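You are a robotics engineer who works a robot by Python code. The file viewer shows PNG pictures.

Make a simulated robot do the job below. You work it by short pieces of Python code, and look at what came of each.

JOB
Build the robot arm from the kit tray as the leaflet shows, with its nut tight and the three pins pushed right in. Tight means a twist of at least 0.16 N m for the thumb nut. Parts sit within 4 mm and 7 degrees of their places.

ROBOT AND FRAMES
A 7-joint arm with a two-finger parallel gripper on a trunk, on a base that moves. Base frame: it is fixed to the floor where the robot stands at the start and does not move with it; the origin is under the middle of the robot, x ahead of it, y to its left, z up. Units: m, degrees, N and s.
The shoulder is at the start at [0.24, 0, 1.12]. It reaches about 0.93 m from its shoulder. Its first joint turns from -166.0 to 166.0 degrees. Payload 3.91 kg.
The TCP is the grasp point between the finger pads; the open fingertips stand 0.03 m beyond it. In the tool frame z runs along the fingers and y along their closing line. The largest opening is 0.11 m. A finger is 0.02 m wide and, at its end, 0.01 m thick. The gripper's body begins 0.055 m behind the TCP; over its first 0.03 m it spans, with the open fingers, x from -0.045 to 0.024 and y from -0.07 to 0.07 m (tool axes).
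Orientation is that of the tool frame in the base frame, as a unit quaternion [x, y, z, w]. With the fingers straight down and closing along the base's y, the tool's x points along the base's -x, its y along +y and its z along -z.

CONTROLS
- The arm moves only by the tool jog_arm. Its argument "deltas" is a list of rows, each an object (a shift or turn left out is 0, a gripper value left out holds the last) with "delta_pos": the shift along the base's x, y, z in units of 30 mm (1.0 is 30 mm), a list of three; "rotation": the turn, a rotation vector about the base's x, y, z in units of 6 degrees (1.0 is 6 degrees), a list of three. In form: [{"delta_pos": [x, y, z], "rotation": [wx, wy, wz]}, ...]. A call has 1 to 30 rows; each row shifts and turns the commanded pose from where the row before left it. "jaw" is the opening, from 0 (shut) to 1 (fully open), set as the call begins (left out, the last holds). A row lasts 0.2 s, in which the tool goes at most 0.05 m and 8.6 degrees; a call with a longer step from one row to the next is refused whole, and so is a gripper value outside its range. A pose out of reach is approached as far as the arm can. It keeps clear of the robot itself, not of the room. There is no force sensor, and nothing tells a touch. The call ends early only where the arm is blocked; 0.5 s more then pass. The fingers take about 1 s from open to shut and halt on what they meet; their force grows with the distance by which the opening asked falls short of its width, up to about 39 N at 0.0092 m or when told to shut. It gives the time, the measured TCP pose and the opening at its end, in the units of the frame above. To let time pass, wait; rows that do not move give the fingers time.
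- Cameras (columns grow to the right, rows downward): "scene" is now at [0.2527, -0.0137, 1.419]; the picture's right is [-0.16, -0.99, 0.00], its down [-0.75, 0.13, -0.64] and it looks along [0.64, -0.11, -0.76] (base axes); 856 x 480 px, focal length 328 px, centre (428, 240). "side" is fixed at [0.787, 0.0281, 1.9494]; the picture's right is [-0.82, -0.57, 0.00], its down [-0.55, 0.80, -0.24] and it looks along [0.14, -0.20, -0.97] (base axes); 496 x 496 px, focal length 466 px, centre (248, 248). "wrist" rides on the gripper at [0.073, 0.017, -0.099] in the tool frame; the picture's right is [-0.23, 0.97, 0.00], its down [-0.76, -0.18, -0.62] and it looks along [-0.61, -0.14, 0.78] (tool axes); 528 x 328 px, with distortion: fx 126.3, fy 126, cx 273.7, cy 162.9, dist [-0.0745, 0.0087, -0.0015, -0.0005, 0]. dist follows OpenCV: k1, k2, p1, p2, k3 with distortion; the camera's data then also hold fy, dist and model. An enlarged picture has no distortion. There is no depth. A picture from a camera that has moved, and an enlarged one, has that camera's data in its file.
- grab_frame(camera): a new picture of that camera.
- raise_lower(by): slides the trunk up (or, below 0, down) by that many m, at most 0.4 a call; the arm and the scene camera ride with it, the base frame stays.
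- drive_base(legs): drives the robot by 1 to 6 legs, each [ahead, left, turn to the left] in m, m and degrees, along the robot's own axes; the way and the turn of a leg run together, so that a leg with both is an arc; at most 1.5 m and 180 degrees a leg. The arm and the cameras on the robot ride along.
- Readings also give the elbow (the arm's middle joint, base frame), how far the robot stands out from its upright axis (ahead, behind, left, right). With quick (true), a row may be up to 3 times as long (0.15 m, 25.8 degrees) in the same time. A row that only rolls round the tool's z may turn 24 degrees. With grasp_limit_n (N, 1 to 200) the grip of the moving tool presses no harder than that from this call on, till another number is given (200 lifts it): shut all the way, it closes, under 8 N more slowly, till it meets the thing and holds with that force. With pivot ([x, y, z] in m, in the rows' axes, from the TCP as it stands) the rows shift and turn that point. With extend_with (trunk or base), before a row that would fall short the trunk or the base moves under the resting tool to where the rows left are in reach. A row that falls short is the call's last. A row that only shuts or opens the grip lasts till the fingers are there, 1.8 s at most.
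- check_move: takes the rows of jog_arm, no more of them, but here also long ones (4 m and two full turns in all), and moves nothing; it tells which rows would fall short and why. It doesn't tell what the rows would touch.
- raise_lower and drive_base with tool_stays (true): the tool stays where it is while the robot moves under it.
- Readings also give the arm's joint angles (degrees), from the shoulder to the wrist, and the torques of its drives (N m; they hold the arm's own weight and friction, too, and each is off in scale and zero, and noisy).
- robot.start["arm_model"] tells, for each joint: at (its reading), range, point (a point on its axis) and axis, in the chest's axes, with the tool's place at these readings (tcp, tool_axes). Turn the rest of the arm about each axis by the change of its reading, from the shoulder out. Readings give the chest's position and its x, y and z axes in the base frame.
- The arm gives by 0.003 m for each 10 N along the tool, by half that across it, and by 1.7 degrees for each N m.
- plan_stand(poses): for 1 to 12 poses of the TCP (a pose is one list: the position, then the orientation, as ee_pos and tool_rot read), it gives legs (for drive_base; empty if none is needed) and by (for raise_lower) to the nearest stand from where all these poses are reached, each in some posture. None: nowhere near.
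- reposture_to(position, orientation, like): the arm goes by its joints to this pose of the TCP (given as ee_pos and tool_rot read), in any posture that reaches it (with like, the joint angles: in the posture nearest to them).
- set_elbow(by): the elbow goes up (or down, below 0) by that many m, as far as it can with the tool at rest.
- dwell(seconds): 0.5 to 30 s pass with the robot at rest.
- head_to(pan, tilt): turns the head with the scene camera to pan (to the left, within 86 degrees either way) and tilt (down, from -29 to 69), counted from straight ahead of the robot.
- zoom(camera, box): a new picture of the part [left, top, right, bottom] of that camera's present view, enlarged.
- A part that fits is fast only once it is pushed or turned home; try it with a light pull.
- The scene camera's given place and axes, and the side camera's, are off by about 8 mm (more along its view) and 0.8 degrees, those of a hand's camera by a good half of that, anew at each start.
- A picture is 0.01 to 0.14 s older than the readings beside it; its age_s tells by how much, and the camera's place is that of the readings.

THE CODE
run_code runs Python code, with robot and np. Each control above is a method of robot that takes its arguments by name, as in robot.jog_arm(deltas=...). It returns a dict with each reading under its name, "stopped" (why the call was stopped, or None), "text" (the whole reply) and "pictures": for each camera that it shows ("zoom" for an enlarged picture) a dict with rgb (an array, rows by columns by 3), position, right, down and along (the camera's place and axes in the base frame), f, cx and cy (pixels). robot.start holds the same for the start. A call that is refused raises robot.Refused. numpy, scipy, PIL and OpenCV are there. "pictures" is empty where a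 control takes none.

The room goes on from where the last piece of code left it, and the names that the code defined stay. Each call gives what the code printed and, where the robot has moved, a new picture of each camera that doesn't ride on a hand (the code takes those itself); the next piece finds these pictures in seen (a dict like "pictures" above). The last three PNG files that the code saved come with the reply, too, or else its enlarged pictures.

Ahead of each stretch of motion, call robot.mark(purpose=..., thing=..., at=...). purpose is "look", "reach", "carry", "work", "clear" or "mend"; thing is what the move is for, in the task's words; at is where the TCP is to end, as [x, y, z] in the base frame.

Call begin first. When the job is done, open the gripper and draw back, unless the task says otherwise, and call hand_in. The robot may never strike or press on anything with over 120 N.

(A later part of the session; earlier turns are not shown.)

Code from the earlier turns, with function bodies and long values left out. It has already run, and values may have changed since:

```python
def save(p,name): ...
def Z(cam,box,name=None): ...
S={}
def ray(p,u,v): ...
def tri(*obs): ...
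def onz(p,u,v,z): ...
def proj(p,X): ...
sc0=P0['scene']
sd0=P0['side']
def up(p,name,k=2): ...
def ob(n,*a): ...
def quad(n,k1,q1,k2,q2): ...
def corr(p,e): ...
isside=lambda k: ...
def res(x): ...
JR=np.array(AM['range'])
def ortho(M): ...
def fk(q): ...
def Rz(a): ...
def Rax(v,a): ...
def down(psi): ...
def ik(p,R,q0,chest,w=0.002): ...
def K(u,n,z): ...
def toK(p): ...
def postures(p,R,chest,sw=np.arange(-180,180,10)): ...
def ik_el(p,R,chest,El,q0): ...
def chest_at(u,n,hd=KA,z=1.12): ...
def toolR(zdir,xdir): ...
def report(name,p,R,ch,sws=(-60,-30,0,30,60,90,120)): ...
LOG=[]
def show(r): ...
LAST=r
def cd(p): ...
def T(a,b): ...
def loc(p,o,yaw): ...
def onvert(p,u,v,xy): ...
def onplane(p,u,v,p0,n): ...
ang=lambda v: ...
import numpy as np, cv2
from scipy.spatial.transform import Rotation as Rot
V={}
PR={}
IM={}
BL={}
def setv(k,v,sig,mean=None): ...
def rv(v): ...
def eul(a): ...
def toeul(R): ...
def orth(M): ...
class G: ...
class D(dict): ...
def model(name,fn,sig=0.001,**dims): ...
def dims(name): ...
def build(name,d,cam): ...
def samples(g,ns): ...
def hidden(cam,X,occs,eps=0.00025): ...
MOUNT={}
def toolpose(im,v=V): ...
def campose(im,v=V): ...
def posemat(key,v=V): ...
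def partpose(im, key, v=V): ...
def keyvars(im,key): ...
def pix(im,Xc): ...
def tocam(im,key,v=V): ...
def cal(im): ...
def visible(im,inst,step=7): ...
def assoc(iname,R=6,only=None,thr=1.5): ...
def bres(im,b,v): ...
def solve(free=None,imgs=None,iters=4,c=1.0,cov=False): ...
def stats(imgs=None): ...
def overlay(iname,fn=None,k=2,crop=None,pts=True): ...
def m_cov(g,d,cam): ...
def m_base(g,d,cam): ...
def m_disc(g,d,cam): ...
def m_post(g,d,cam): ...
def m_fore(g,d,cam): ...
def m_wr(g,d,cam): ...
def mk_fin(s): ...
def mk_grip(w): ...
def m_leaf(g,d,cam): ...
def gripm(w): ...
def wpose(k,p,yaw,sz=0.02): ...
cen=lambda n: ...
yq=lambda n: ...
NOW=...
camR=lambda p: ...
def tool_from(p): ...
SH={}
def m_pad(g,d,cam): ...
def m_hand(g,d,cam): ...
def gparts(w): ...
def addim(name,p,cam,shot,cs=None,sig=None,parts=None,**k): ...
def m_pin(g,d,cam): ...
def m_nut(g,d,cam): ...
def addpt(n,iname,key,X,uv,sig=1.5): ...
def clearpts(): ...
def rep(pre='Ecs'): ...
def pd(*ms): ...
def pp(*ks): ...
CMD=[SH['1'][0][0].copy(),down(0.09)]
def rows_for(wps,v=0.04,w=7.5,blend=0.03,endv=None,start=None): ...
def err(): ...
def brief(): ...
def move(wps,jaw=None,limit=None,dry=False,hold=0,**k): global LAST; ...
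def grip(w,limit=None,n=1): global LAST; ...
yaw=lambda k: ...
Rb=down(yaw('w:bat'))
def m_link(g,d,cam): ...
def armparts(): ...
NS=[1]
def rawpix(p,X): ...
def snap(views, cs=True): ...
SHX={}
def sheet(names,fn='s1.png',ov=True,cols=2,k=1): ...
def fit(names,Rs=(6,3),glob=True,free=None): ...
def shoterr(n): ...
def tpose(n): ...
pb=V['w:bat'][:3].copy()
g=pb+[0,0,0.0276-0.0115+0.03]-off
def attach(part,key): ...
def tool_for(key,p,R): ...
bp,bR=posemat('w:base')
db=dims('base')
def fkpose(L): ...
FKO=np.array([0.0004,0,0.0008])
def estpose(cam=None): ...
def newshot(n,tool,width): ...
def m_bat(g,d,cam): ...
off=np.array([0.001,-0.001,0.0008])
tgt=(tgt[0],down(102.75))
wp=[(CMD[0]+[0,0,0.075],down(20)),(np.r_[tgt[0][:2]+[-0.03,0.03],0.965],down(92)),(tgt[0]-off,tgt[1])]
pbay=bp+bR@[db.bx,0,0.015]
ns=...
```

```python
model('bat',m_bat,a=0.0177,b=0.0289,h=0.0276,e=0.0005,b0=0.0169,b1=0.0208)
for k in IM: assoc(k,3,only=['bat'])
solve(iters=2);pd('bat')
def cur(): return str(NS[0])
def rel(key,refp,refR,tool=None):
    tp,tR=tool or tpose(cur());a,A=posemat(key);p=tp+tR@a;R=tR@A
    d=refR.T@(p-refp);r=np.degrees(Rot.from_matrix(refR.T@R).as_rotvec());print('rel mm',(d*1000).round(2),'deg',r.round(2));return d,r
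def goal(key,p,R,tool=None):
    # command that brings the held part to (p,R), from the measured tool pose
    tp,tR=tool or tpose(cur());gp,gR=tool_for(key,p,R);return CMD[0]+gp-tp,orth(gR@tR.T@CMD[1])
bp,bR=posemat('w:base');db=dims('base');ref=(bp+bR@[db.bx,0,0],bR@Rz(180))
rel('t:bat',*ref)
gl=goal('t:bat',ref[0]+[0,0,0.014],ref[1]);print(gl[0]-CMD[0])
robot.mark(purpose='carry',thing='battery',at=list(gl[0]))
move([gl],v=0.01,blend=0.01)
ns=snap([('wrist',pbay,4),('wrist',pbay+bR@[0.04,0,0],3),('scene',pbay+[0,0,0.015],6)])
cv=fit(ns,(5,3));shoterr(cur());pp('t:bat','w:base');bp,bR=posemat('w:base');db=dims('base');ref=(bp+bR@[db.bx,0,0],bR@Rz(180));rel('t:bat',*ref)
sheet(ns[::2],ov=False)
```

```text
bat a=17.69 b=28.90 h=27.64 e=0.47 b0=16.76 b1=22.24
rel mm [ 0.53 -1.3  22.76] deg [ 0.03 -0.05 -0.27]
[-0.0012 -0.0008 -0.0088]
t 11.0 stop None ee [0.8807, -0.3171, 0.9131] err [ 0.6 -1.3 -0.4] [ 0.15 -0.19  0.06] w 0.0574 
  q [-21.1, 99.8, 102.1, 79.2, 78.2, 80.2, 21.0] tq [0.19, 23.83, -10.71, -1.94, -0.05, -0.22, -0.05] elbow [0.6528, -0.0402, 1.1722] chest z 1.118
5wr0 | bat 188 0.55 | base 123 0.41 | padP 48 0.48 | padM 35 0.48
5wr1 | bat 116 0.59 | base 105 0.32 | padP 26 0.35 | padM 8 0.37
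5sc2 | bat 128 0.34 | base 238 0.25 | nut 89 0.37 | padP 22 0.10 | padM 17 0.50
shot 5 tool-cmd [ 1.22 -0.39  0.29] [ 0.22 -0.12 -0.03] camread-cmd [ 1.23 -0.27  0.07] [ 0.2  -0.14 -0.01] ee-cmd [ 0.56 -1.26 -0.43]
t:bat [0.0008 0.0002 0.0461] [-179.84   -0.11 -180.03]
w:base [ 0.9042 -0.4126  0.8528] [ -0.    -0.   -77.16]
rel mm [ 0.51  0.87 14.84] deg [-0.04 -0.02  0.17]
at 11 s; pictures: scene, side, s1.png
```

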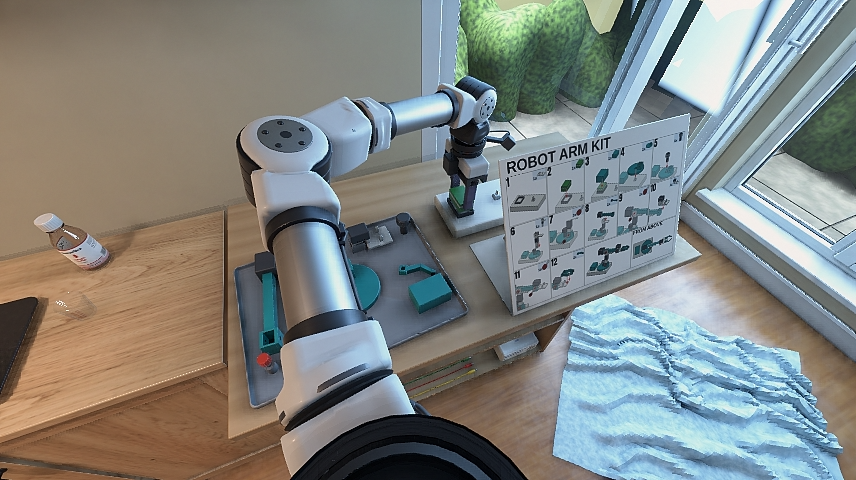

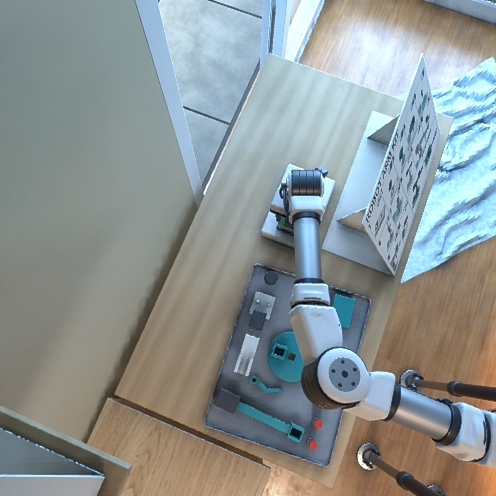

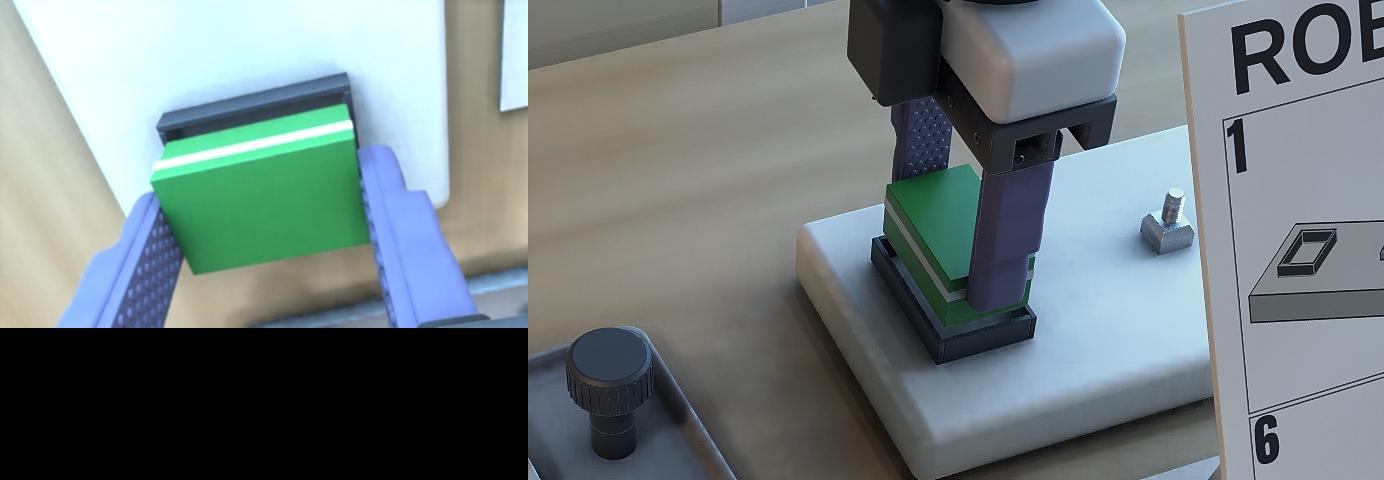

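```python
EEO=np.array([0.0008,0.0007,0.0007])
def estpose(cam=None):
    pf,Rf=fkpose(LAST);pe=np.array(LAST['ee_pos'])+EEO;Re=Rot.from_quat(LAST['tool_rot']).as_matrix()
    if cam is None: return 0.5*(pf+FKO)+0.5*pe,orth(0.6*Rf+0.4*Re)
    return 0.35*(pf+FKO)+0.35*pe+0.3*cam[0],orth(0.4*Rf+0.25*Re+0.35*cam[1])
def now():
    # tool pose now: the last fitted pose plus the change of the readings since
    n=cur();p,R=tpose(n);L=SHX[n]['last'];f0,F0=fkpose(L);f1,F1=fkpose(LAST)
    dp=0.5*(f1-f0)+0.5*(np.array(LAST['ee_pos'])-L['ee_pos']);dR=orth(0.6*F1@F0.T+0.4*(Rot.from_quat(LAST['tool_rot'])*Rot.from_quat(L['tool_rot']).inv()).as_matrix())
    return p+dp,dR@R
g1=goal('t:bat',ref[0]+[0,0,0.0135],ref[1]);g2=goal('t:bat',ref[0]+[0,0,0.008],ref[1])
robot.mark(purpose='carry',thing='battery',at=list(g2[0]-[0,0,0.008]))
move([g1,g2],v=[0.0015,0.003],blend=0.005)
rel('t:bat',*ref,tool=now())
p=Z('wrist',[215,115,335,190],'s1.png')
```

```text
t 12.1 stop None ee [0.8826, -0.3173, 0.9066] err [ 1.5 -1.2 -0.1] [ 0.18 -0.22  0.23] w 0.0574 
  q [-20.9, 99.2, 102.5, 79.2, 78.6, 79.6, 20.9] tq [1.35, 23.1, -10.05, -1.81, -0.27, -0.13, -0.08] elbow [0.6523, -0.0401, 1.169] chest z 1.118
rel mm [-0.66  0.5   7.84] deg [0.   0.05 0.11]
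at 12 s; pictures: scene, side, s1.png
```

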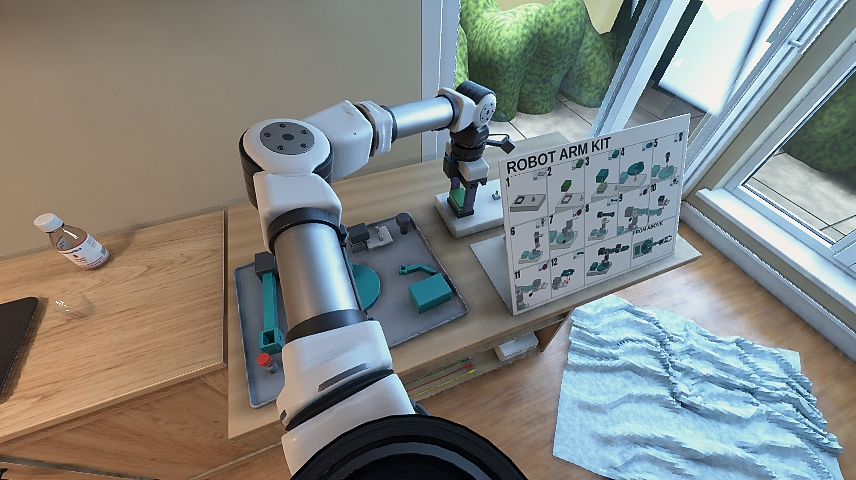

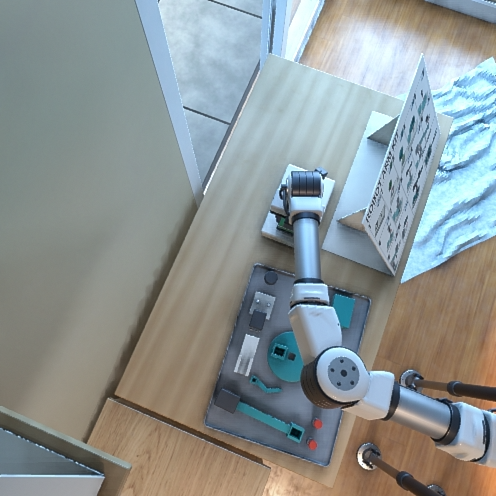

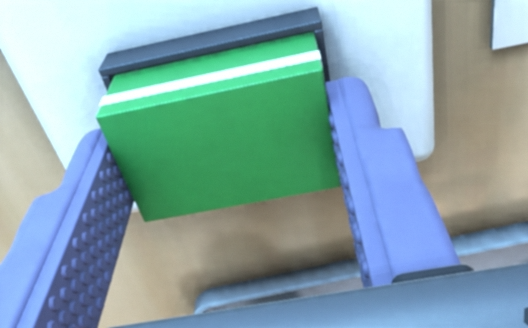

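```python
ns=snap([('wrist',pbay,4),('wrist',pbay+bR@[0.04,0,0],3),('scene',pbay+[0,0,0.015],6)])
cv=fit(ns,(5,3));pp('t:bat','w:base');bp,bR=posemat('w:base');db=dims('base');ref=(bp+bR@[db.bx,0,0],bR@Rz(180));rel('t:bat',*ref)
for n in'23456':
    shoterr(n);f=fkpose(SHX[n]['last']);print('    fk-cmd',((f[0]-SHX[n]['cmd'][0])*1000).round(2),np.degrees(Rot.from_matrix(f[1]@SHX[n]['cmd'][1].T).as_rotvec()).round(2),'wristcam-cmd',((tool_from(cal0)[0]-SHX[n]['cmd'][0])*1000).round(2) if (cal0:=dict(position=IM[n+'wr0']['p'],right=IM[n+'wr0']['R'][:,0],down=IM[n+'wr0']['R'][:,1],along=IM[n+'wr0']['R'][:,2])) else '',cv['s:'+n][:3]*1000)
for k in V:
    if k.startswith('cs'): print(k,(V[k][:3]*1000).round(2),np.degrees(V[k][3:]).round(3),[ (IM[i]['p'],IM[i]['R'][:,0]) for i in IM if IM[i]['cs']==k][0])
```

```text
6wr0 | bat 162 0.51 | base 127 0.39 | padP 48 0.36 | padM 38 0.39
6wr1 | bat 105 0.46 | base 119 0.32 | padP 26 0.36 | padM 12 0.32
6sc2 | bat 93 0.26 | base 241 0.30 | nut 88 0.29 | padP 22 0.05 | padM 17 0.45
t:bat [0.0009 0.0002 0.0461] [-179.95   -0.23 -179.99]
w:base [ 0.9043 -0.4127  0.8529] [ -0.    -0.   -77.14]
rel mm [-0.22  0.63  7.41] deg [-0.12  0.12  0.07]
shot 2 tool-cmd [ 1.26 -0.66  0.92] [-0.05 -0.13 -0.04] camread-cmd [ 1.57 -0.65  0.47] [-0.04 -0.09 -0.05] ee-cmd [ 0.23 -1.43  0.46]
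    fk-cmd [ 0.9  -0.59  0.07] [-0.05 -0.02  0.  ] wristcam-cmd [ 1.57 -0.65  0.47] [0.2874 0.2951 0.2753]
shot 3 tool-cmd [ 1.5  -1.77  0.83] [ 0.05 -0.15 -0.08] camread-cmd [ 0.9  -2.32  0.85] [ 0.08 -0.11 -0.09] ee-cmd [ 0.52 -2.4  -0.38]
    fk-cmd [ 0.86 -1.71 -0.15] [ 0.01 -0.1  -0.08] wristcam-cmd [ 1.27 -2.24  2.07] [0.2913 0.3    0.2903]
shot 4 tool-cmd [ 2.3  -0.7  -0.45] [ 0.14 -0.15 -0.28] camread-cmd [ 2.13 -0.84 -0.45] [ 0.15 -0.14 -0.28] ee-cmd [ 1.47 -1.13 -0.88]
    fk-cmd [ 1.78 -0.53 -1.58] [ 0.16 -0.15 -0.25] wristcam-cmd [ 2.55 -1.17  0.46] [0.2741 0.2735 0.2665]
shot 5 tool-cmd [ 1.33 -0.43  0.34] [ 0.22 -0.12 -0.03] camread-cmd [ 1.23 -0.27  0.07] [ 0.2  -0.14 -0.01] ee-cmd [ 0.56 -1.26 -0.43]
    fk-cmd [ 1.28  0.27 -0.84] [ 0.23 -0.14  0.  ] wristcam-cmd [ 0.94 -0.46  0.67] [0.2732 0.2737 0.2713]
shot 6 tool-cmd [ 0.7  -0.72 -0.28] [ 0.22 -0.14  0.09] camread-cmd [ 0.98 -0.88 -0.16] [ 0.19 -0.16  0.11] ee-cmd [ 1.48 -1.19 -0.09]
    fk-cmd [-0.32 -1.23 -1.5 ] [ 0.13 -0.14  0.07] wristcam-cmd [ 0.51 -0.91 -0.45] [0.2732 0.2729 0.2714]
cs0 [ 0.07 -0.01 -0.21] [-0.012  0.005  0.003] (array([ 0.2527, -0.0137,  1.419 ]), array([-0.1641, -0.9864, -0.    ]))
cs1 [ 0.1   0.22 -0.03] [-0.015  0.006 -0.007] (array([ 0.3207, -0.151 ,  1.419 ]), array([-0.1625, -0.9867, -0.0002]))
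cs#2 [ 0.05 -0.18  0.08] [0.01  0.002 0.013] (array([ 0.3208, -0.1511,  1.4178]), array([-0.1624, -0.9867,  0.    ]))
cs#3 [-0.09  0.03  0.22] [-0.    -0.002 -0.005] (array([ 0.3208, -0.1511,  1.4178]), array([-0.1625, -0.9867,  0.    ]))
cs#4 [ 0.04 -0.05 -0.14] [ 0.008 -0.002  0.   ] (array([ 0.3209, -0.1512,  1.4178]), array([-0.1625, -0.9867, -0.    ]))
cs#5 [-0.05 -0.01  0.  ] [ 0.004 -0.003 -0.002] (array([ 0.3209, -0.1512,  1.4178]), array([-0.1624, -0.9867, -0.0001]))
cs#6 [-0.08  0.02  0.05] [ 0.    -0.005  0.   ] (array([ 0.3209, -0.151 ,  1.4178]), array([-0.1624, -0.9867,  0.0001]))
at 12 s; pictures: 093_zoom.png, 094_zoom.png, 096_zoom.png
```

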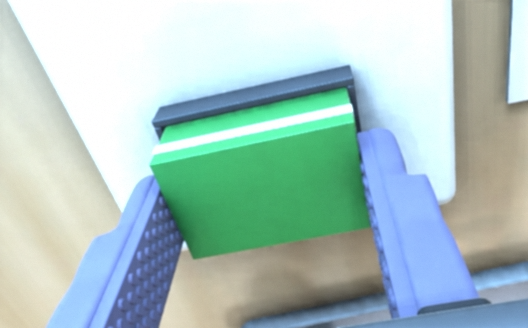

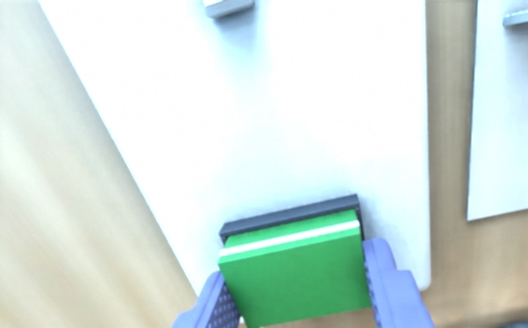

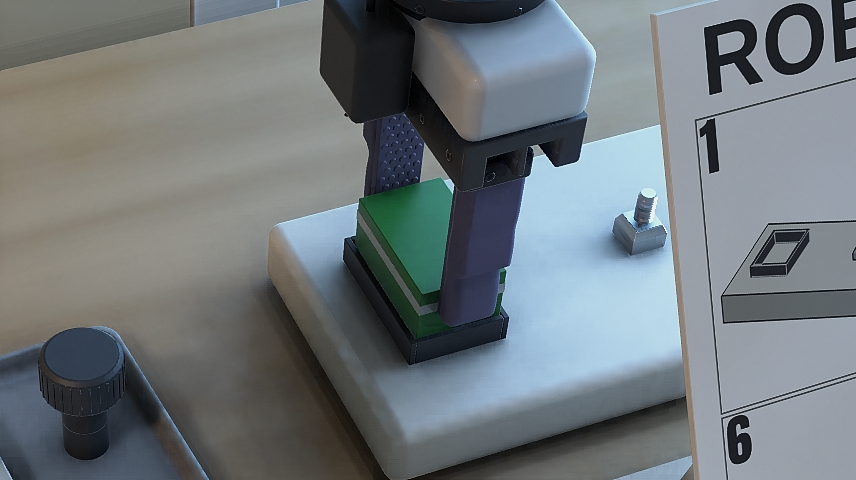

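```python
for k in V:
    if k.startswith('cs#'): PR[k]=(PR[k][0],np.array([0.0002]*3+[0.0002]*3))
g2=goal('t:bat',ref[0]+[0,0,-0.0012],ref[1]);g2=(g2[0]*[0,0,1]+(g2[0]+CMD[0])*[0.5,0.5,0],CMD[1])
robot.mark(purpose='carry',thing='battery',at=list(g2[0]))
move([g2],v=0.004,blend=0.005)
rel('t:bat',*ref,tool=now())
pc=V['w:cov'][:3].copy();Rc=down(yaw('w:cov')+90);off=np.array([0.0012,-0.0007,0.0003])
robot.mark(purpose='clear',thing='battery',at=list(CMD[0]+[0,0,0.04]))
grip(0.067)
def place(part,key,p,R,sig=(0.002,0.002,0.001,0.01,0.01,0.03)):
    setv(key,[*p,*toeul(R)],sig);NOW[part]=(NOW[part][0],key)
place('bat','w:bat2',ref[0],ref[1])
hov=pc+[0,0,0.0327-0.016+0.03+0.025]-off
robot.mark(purpose='reach',thing='cover',at=list(hov))
move([(CMD[0]+[0,0,0.055],CMD[1]),(hov+[0.01,-0.005,0.05],Rc),(hov,Rc)])
ns=snap([('wrist',pc+[0,0,0.02],4),('wrist',V['w:disc'][:3],3),('scene',pc+[0,0,0.03],6),('scene',pbay,6),('side',pbay+bR@[0.03,0,0],6)])
cv=fit(ns,(6,3));shoterr(cur());pp('w:cov','w:base','w:bat2');rep('E')
sheet(ns[:4])
```

```text
t 12.9 stop None ee [0.8813, -0.3178, 0.8991] err [-0.2 -1.8  1. ] [ 0.1  -0.15  0.23] w 0.0574 
  q [-20.8, 98.7, 102.9, 79.0, 79.0, 79.1, 20.9] tq [1.35, 22.7, -9.75, -2.12, -0.2, -0.12, -0.02] elbow [0.6525, -0.0427, 1.1635] chest z 1.118
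rel mm [-0.29  0.84  0.45] deg [-0.11  0.17  0.11]
t 13.8 stop None ee [0.8817, -0.3174, 0.8971] err [ 0.2 -1.4 -1. ] [ 0.01 -0.08  0.23] w 0.0675 
  q [-20.7, 98.6, 103.0, 79.0, 79.1, 79.0, 20.9] tq [0.64, 23.87, -9.85, -1.94, -0.09, -0.11, -0.05] elbow [0.655, -0.0436, 1.1648] chest z 1.118
t 16.3 stop None ee [0.6653, -0.2112, 0.8937] err [-0.6 -1.9 -2.2] [-0.07 -0.09  0.  ] w 0.0675 
  q [-51.4, 106.4, 101.6, 130.6, 84.7, 70.6, -5.2] tq [0.42, 15.24, -9.07, -1.25, -0.09, -0.17, -0.04] elbow [0.5528, 0.1131, 1.2142] chest z 1.1181
7wr0 | cov 162 0.50 | disc 6 0.70 | fB 73 0.31 | padP 59 0.45 | padM 51 0.14
7wr1 | cov 42 0.25 | disc 16 0.31 | wr 108 0.52 | fB 24 0.23 | nut 4 0.02 | padP 35 0.28 | padM 44 0.14
7sc2 | cov 132 0.71 | disc 60 0.59 | fB 46 0.34 | padP 13 0.24
7sc3 | base 64 0.31 | wr 7 0.18
7si4 | bat 152 0.14 | base 308 0.38
shot 7 tool-cmd [ 0.76 -1.25 -2.1 ] [-0.04 -0.07 -0.03] camread-cmd [ 0.33 -1.3  -2.24] [-0.04 -0.08 -0.07] ee-cmd [-0.59 -1.89 -2.23]
w:cov [ 0.667  -0.21    0.8244] [ 0.    0.   18.64]
w:base [ 0.9042 -0.4127  0.8527] [ -0.    -0.   -77.15]
w:bat2 [ 0.8821 -0.3177  0.8531] [ -0.13  -0.1  102.95]
E:scene [-6.56  0.09 19.51] [ 0.129  0.268 -0.948]
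E:side [  3.45  -1.11 -13.8 ] [ 0.575  0.327 -0.223]
E:wrist [ 7.64 -0.78 -4.28] [-0.122  0.514 -0.175]
at 16 s; pictures: scene, side, s1.png
```

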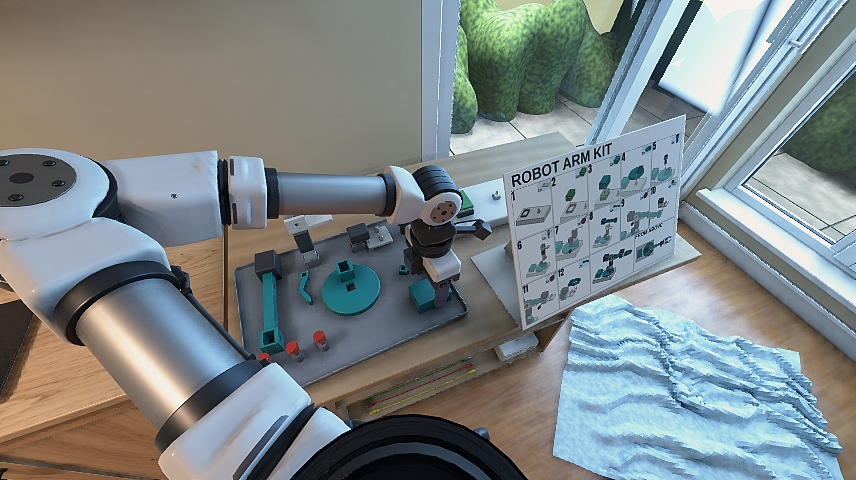

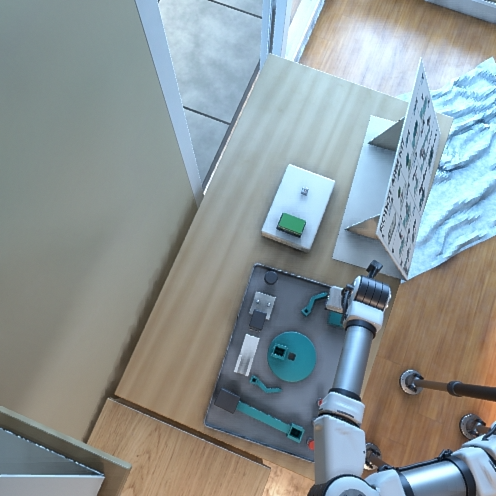

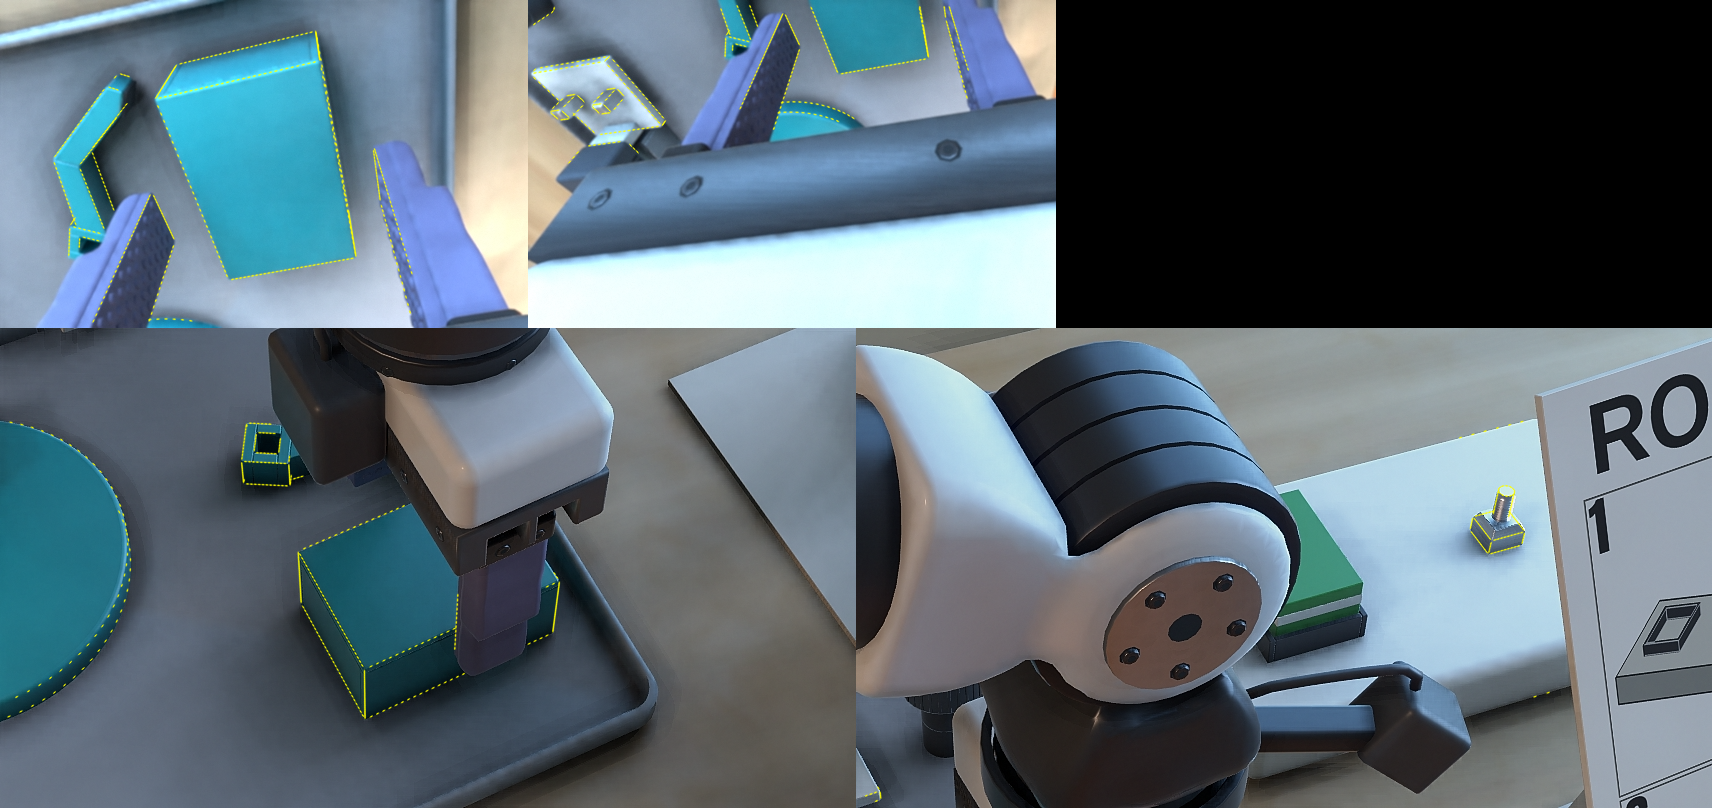

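```python
S['lo']=Z('side',[305,45,465,295]);up(S['lo'],'s1.png');S['ls']=Z('scene',[460,105,700,340],'s2.png')
```

```text
at 16 s; pictures: s1.png, s2.png
```

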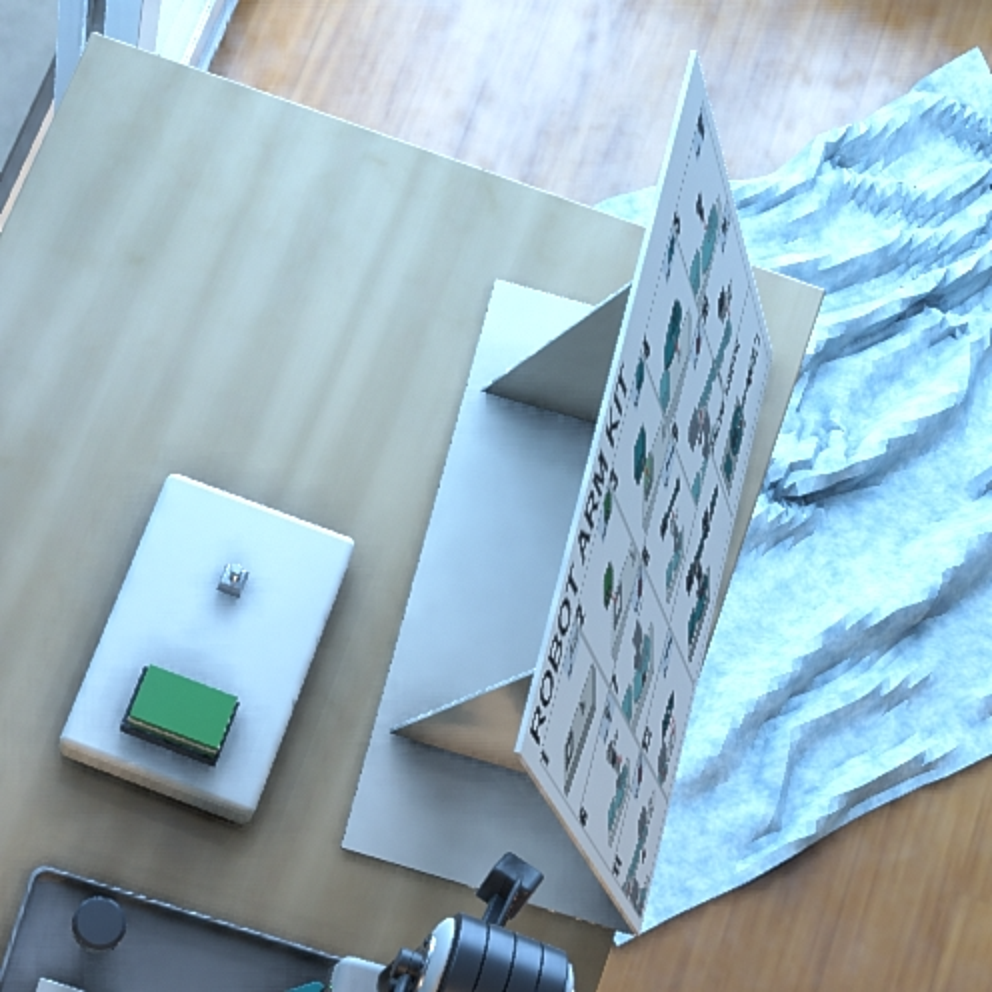

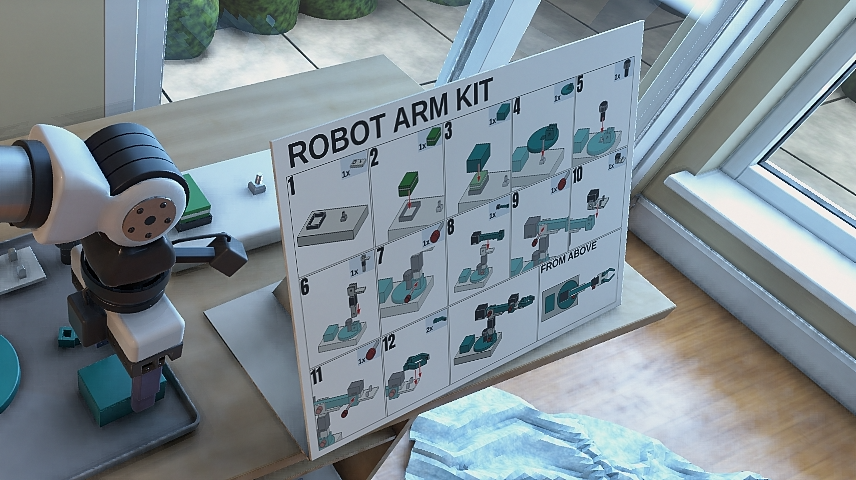

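```python
bp,bR=posemat('w:base');KO=bp*[1,1,0];KA=yaw('w:base')+90;nn=Rz(KA)@[1,0,0];uu=Rz(KA)@[0,-1,0]
cS=lambda k:corr(S[k],V['E:side'] if isside(k) else V['E:scene'])
def T2(k1,a,k2,b): return tri((cS(k1),*a),(cS(k2),b[0]/2,b[1]/2))
old={n:T2('leaf',a,'o',b)[0] for n,a,b in[('TL',(237,112),(447,741)),('TR',(629,20),(690,36)),('BL',(243,463),(573,953)),('BR',(585,338),(763,372)),('pl',(126,318),(271,843))]}
new={n:T2('ls',a,'lo',b)[0] for n,a,b in[('TL',(275,141),(523,753)),('TR',(644,21),(696,52)),('BL',(312,459),(641,932)),('BR',(620,304),(773,355)),('pl',(204,312),(342,847))]}
for n in old: print(n,toK(old[n]),toK(new[n]),np.linalg.norm(old[n]-new[n]).round(4))
print('turn',ang(new['TR']-new['TL'])-ang(old['TR']-old['TL']),'centre shift',np.linalg.norm(np.mean([new[n]-old[n] for n in['TL','TR','BL','BR']],0)))
print('strut tips',toK(onz(cS('lo'),391/2,732/2,0.8245)),toK(onz(cS('lo'),483/2,391/2,0.8245)),'old',toK(onz(cS('o'),330/2,725/2,0.8245)))
print('table',toK(T2('ls',(675,307),'lo',(824,290))[0]))
S['h1']=Z('scene',[385,160,505,315],'s1.png');S['h2']=Z('side',[315,250,400,335]);up(S['h2'],'s2.png')
```

```text
TL [-0.1154 -0.1368  1.0869] [-0.1251 -0.1686  1.0863] 0.0332
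TR [ 0.3033 -0.1338  1.0855] [ 0.2923 -0.1341  1.0849] 0.011
BL [-0.1133 -0.2832  0.826 ] [-0.1128 -0.3157  0.828 ] 0.0325
BR [ 0.3018 -0.2841  0.8281] [ 0.302  -0.283   0.8283] 0.0012
pl [-0.1161 -0.092   0.8261] [-0.1287 -0.1251  0.8231] 0.0355
turn 4.310467631262171 centre shift 0.016595554324121745
strut tips [-0.0456 -0.1292  0.8245] [ 0.2054 -0.1092  0.8245] old [-0.031  -0.1007  0.8245]
table [ 0.3703 -0.3045  0.8172]
at 16 s; pictures: s1.png, s2.png
```

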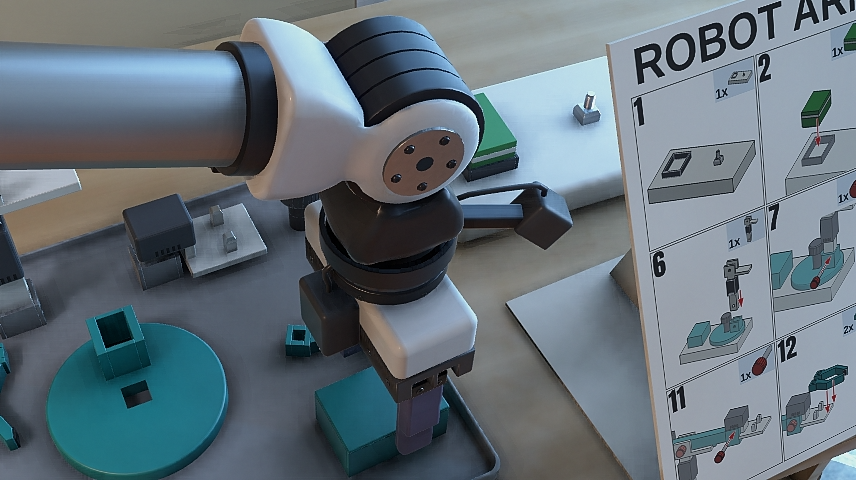

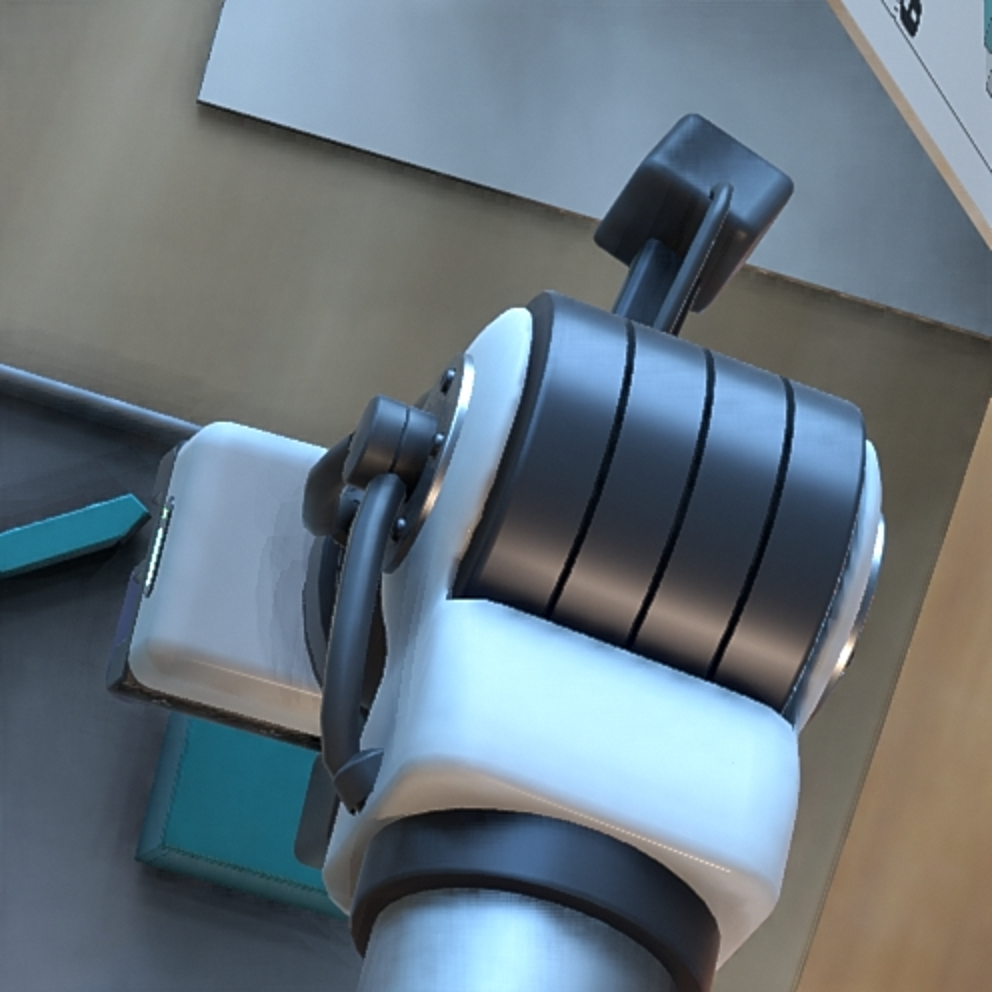

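```python
# leaflet's new pose
LTL,LTR,LBL=new['TL'],new['TR'],new['BL'];lyaw=ang(LTR-LTL)
setv('w:leaf2',[*(LTL+Rz(lyaw)@[0.115,0.002,0]),np.radians(-29.7),0,np.radians(lyaw)],1e-4);NOW['leaf']=('leaf','w:leaf2')
for k in IM:
    if k.startswith('7'): IM[k]['parts']['leaf']=NOW['leaf']
def m_body(g,d,cam):
    g.rbox(-d.rx,d.rx,-d.ry,d.ry,d.rz,-0.055,0.0012,cam);g.rbox(-d.hx,d.hx,-d.hy,d.hy,d.hz,d.rz,0.005,cam);g.rbox(d.bx,-0.02,-d.by,d.by,d.bz0,d.bz1,0.003,cam)
    g.cyl(d.fr,-0.135,-0.112,cam,top=0,bot=0)
model('body',m_body,sig=0.004,rx=0.021,ry=0.06,rz=-0.069,hx=0.024,hy=0.063,hz=-0.1,bx=-0.045,by=0.02,bz0=-0.1,bz1=-0.06,fr=0.036)
def m_cam(g,d,cam): g.rbox(d.x0,d.x1,d.y0,d.y1,d.z0,d.z1,0.003,cam)
model('camb',m_cam,sig=0.005,x0=-0.014,x1=0.014,y0=-0.014,y1=0.014,z0=-0.03,z1=-0.004)
CAMK=('tool',MOUNT['p'].copy(),MOUNT['R'].copy())
addim('h1',S['h1'],'scene','7','cs#7');addim('h2',S['h2'],'side','7')
HN=['2sc3','3sc3','4sc3','7sc2','7sc3','h1','h2']
for k in HN:
    IM[k+'B']=dict(IM[k]);IM[k+'B']['parts']=dict(body=('body','tool'),camb=('camb',CAMK))
sheet([k+'B' for k in['2sc3','7sc2','4sc3','h1']])
```

```text
at 16 s; pictures: s1.png
```

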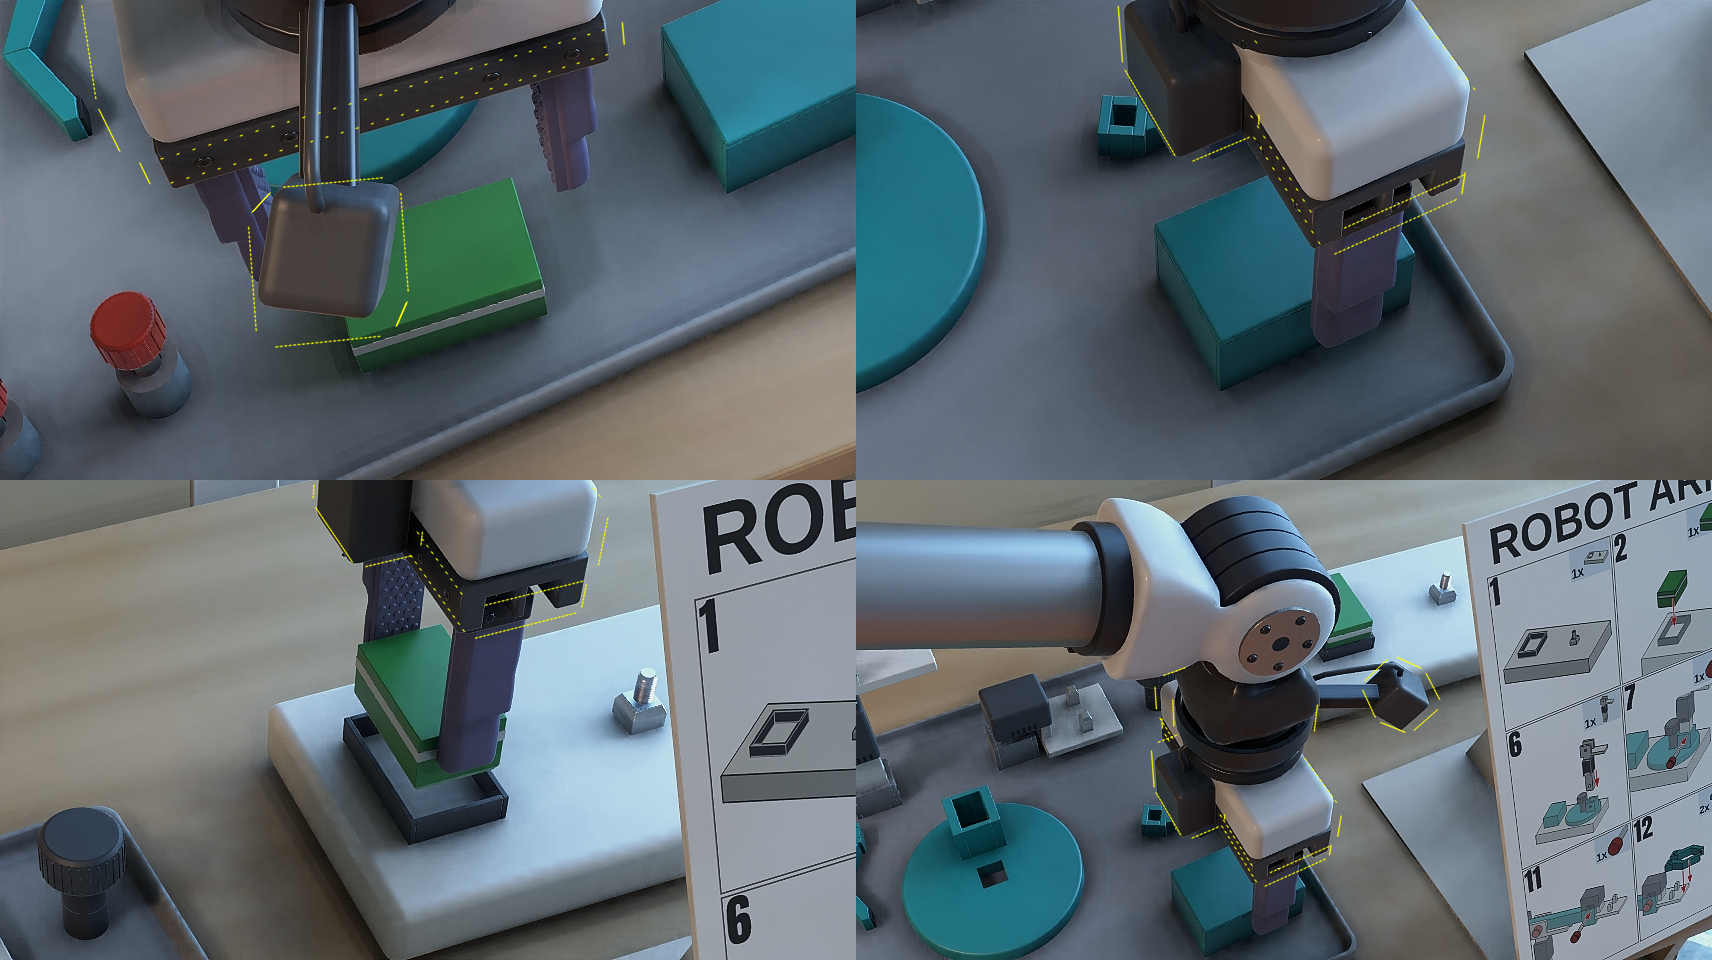

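```python
V['d:body']=np.array([0.0205,0.0555,-0.069,0.021,0.056,-0.102,-0.044,0.019,-0.1,-0.06,0.036]);V['d:camb']=np.array([-0.0115,0.0115,-0.0115,0.0115,-0.025,-0.004])
HB=[k+'B' for k in HN]
for R_ in(10,6,3):
    for k in HB: assoc(k,R_)
    solve(imgs=HB,free=['d:body','d:camb'],c=R_/4,iters=3)
pd('body','camb');sheet([k+'B' for k in['2sc3','7sc2']],cols=2)
for k in list(BL):
    if k[0] in HB: BL.pop(k)
for k in HB+['h1','h2']: IM.pop(k)
def boxpts(x0,x1,y0,y1,z0,z1,st=0.006):
    ax=[np.linspace(a,b,max(2,int(np.ceil((b-a)/st))+1)) for a,b in((x0,x1),(y0,y1),(z0,z1))];g=np.stack(np.meshgrid(*ax,indexing='ij'),-1)
    m=np.ones(g.shape[:3],bool);m[1:-1,1:-1,1:-1]=False;return g[m]
def cylpts(r,z0,z1,st=0.007):
    t=np.linspace(0,2*np.pi,int(2*np.pi*r/st)+4,endpoint=False);return np.array([(r*np.cos(a),r*np.sin(a),z) for z in np.linspace(z0,z1,int((z1-z0)/st)+2) for a in t])
def handpts(w):
    H={}
    H['rail']=boxpts(-0.022,0.024,-0.058,0.058,-0.105,-0.055);H['bump']=boxpts(-0.045,-0.02,-0.021,0.021,-0.105,-0.058)
    H['flange']=cylpts(0.038,-0.175,-0.105)
    H['camera']=boxpts(-0.0135,0.0135,-0.0135,0.0135,-0.028,0.0)@MOUNT['R'].T+MOUNT['p']
    a=np.array([0.03,0.007,-0.125]);b=MOUNT['p']+MOUNT['R']@[0,0,-0.016];H['bracket']=cylpts(0.009,0,np.linalg.norm(b-a))@toolR(b-a,np.array([0,1.,0])).T+a
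    f=np.r_[boxpts(-0.0102,0.0102,w/2,w/2+0.0105,0.005,0.03,0.003),boxpts(-0.0102,0.0102,w/2,w/2+0.016,-0.07,0.005,0.005)];H['finger']=np.r_[f,f*[1,-1,1]]
    return H
def sd_prism(X,P,z0,z1):
    e=np.roll(P,-1,0)-P;n=np.c_[e[:,1],-e[:,0]];n/=np.linalg.norm(n,axis=1)[:,None]
    if n[0]@(P.mean(0)-P[0])>0: n=-n
    d=X[:,None,:2]-P[None];ins=(d*n).sum(2).max(1);t=np.clip((d*e).sum(2)/(e*e).sum(1),0,1);dist=np.linalg.norm(d-t[...,None]*e,axis=2).min(1)
    a=np.where(ins>0,dist,ins);b=np.maximum(X[:,2]-z1,z0-X[:,2]);return np.where((a<0)&(b<0),np.maximum(a,b),np.hypot(np.maximum(a,0),np.maximum(b,0)))
rectP=lambda x0,x1,y0,y1:np.array([(x0,y0),(x1,y0),(x1,y1),(x0,y1)],float)
def obstacles(skip=()):
    O=[];KR=Rz(KA-90)
    O.append(('table',KO,KR,[(rectP(-0.63,0.375,-0.307,0.24),0.78,0.8195)]))
    O.append(('cabinet',KO,KR,[(rectP(-1.6,-0.63,-0.24,0.3),0,0.89)]));O.append(('wall',KO,KR,[(rectP(-1.6,0.6,0.25,0.5),0,2)]))
    tR_=Rz(-73.2);tp=np.array([0.7035,-0.0585,0]);O.append(('tray',tp,tR_,[(rectP(-0.2,0.2,-0.152,0.152),0.8,0.8246)]+[(r_,0.8,0.838) for r_ in(rectP(-0.2,-0.194,-0.152,0.152),rectP(0.194,0.2,-0.152,0.152),rectP(-0.2,0.2,-0.152,-0.146),rectP(-0.2,0.2,0.146,0.152))]))
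    lp,lR=posemat(NOW['leaf'][1]);O.append(('leaflet',lp,lR,[(rectP(-0.117,0.305,-0.004,0.004),-0.305,0.002)]))
    lz=Rz(np.degrees(V[NOW['leaf'][1]][5]));O.append(('leafplate',lp*[1,1,0],lz,[(rectP(-0.117,0.305,-0.155,0.045),0.8,0.826)]))
    sR=lz@np.array([[0,0,1],[1,0,0],[0,1,0.]]);O.append(('strut',lp*[1,1,0],sR,[(np.array([(-0.15,0.825),(0.036,0.825),(-0.04,1.02)]),x-0.003,x+0.003) for x in(-0.0325,0.2185)]))
    for inst,(m,key) in NOW.items():
        k=key
        while isinstance(k,tuple):k=k[0]
        if inst=='leaf' or inst in skip or k[0]=='t': continue
        p,R=partpose(None,key);O.append((inst,p,R,build(m,V['d:'+m],np.array([0.3,0.2,1])).o))
    for i in'123': O.append(('holder'+i,V['w:pin'+i][:3],np.eye(3),[(0.0105*np.c_[np.cos(np.arange(12)*np.pi/6),np.sin(np.arange(12)*np.pi/6)],0,0.022)]))
    return [o for o in O if o[0] not in skip]
def chest():
    return np.array(LAST['chest position'])+FKO,orth(np.array(LAST['chest axes']).T)
def armpts(pts,ax):
    W,El=pts[5],pts[3];f=(El-W)/np.linalg.norm(El-W);Rf=toolR(f,ax[5]);Rj=toolR(ax[5],f)
    return dict(wrist=np.r_[cylpts(0.035,-0.038,0.038)@Rj.T,cylpts(0.012,-0.055,0.055)@Rj.T,boxpts(-0.046,0.046,-0.041,0.041,0.02,0.075,0.01)@Rf.T]+W,
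      forearm=np.r_[cylpts(0.034,0.07,0.22,0.012),cylpts(0.055,0.22,0.41,0.015)]@Rf.T+W,upper=cylpts(0.06,0,0.36,0.02)@toolR(El-pts[1],np.array([0.1,0.2,1])).T+pts[1])
def clearance(poses,w,held=None,skip=(),arm=True,q0=None,top=5,ch=None,quiet=False,sub=2):
    H=handpts(w);O=obstacles(skip);best={};q=np.array(LAST['joint angles'] if q0 is None else q0,float);ch=ch or chest()
    if held:
        m,key=NOW[held];a,A=posemat(key);pts=[]
        for P,z0,z1 in build(m,V['d:'+m],np.array([0.3,0.2,1])).o:
            ring=np.vstack([np.linspace(P[i],P[(i+1)%len(P)],int(np.linalg.norm(P[i]-P[(i+1)%len(P)])/0.005)+2) for i in range(len(P))])
            pts+=[np.c_[ring,np.full(len(ring),z)] for z in np.linspace(z0,z1,int((z1-z0)/0.01)+2)]
        H['held']=np.vstack(pts)@A.T+a
    seq=[]
    for i,(p,R) in enumerate(poses):
        if i and sub>1:
            p0,R0=poses[i-1];r=Rot.from_matrix(R@R0.T).as_rotvec();seq+=[(i-1+t,p0+t*(p-p0),rv(r*t)@R0,False) for t in np.arange(1,sub)/sub]
        seq.append((i,p,R,True))
    jm=1e9
    for i,p,R,main in seq:
        G_={k:X@R.T+p for k,X in H.items()}
        if arm and main:
            q,e,_=ik(p,R,q,ch);_,_,pts,ax=fk(q);G_.update(armpts(pts@ch[1].T+ch[0],ax@ch[1].T));jm=min(jm,np.minimum(q-JR[:,0],JR[:,1]-q).min())
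        for k,X in G_.items():
            c=X.mean(0);rad=np.linalg.norm(X-c,axis=1).max()
            for n,op,oR,prs in O:
                cl=((c-op)@oR)[None];prs=[pr for pr in prs if sd_prism(cl,*pr)[0]<rad+0.05]
                if not prs: continue
                Xl=(X-op)@oR;d=min(sd_prism(Xl,*pr).min() for pr in prs)
                if d<best.get((k,n),(9,))[0]: best[(k,n)]=(d,i)
    out=sorted(best.items(),key=lambda a:a[1][0])
    if not quiet: print('clear:',' | '.join('%s-%s %.1f @%g'%(*k,v[0]*1000,v[1]) for k,v in out[:top]),'| joint margin %.0f'%jm,'q',q.round())
    return out,q
def plan(wps,w,held=None,skip=(),top=6,**k):
    poses=[tuple(CMD)]+move(wps,dry=True,**k);return clearance(poses,w,held,skip,top=top)
# the path that brushed the leaflet, against its old place
NOW['leaf']=('leaf','w:leaf');st=(LOG[-2][0],LOG[-2][1]);_,po=rows_for([(st[0]+[0,0,0.055],st[1]),(hov+[0.01,-0.005,0.05],Rc),(hov,Rc)],start=st)
clearance([st]+po,0.067,q0=LOG[-2][2]['joint angles']);NOW['leaf']=('leaf','w:leaf2')
im=cal(IM['7sc2']);print('tray check',[toK(onz(corr(S['f'],V['E:side']),*uv,0.837)) for uv in[(174,18),(438,97),(342,480),(60,385)]]);print([Rz(73.2)@(onz(corr(S['f'],V['E:side']),*uv,0.837)-[0.7035,-0.0585,0]) for uv in[(174,18),(438,97),(342,480),(60,385)]])
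print('cabinet',toK(tri((corr(sc0,V['E:scene']),303,320),(corr(sd0,V['E:side']),270,465))[0]),toK(tri((corr(sc0,V['E:scene']),283,184),(corr(sd0,V['E:side']),108,398))[0]))
```

```text
body rx=23.03 ry=55.39 rz=-73.89 hx=23.63 hy=55.84 hz=-101.57 bx=-45.19 by=15.76 bz0=-106.44 bz1=-58.57 fr=34.93
camb x0=-10.58 x1=11.55 y0=-9.42 y1=12.73 z0=-27.32 z1=-3.46
clear: camera-leaflet -3.3 @7 | finger-base 3.5 @0 | finger-bat 3.9 @0 | bracket-leaflet 4.1 @7 | finger-cov 12.3 @11 | joint margin 15 q [-52. 106. 101. 130.  84.  71.  -5.]
tray check [array([-0.2151,  0.0505,  0.837 ]), array([-0.1902, -0.2459,  0.837 ]), array([-0.5879, -0.2755,  0.837 ]), array([-0.6099,  0.0178,  0.837 ])]
[array([0.186, 0.155, 0.837]), array([ 0.1904, -0.1424,  0.837 ]), array([-0.2084, -0.1445,  0.837 ]), array([-0.2101,  0.1496,  0.837 ])]
cabinet [-0.6441 -0.1569  0.7865] [-0.6381  0.2512  0.8179]
at 16 s; pictures: s1.png
```

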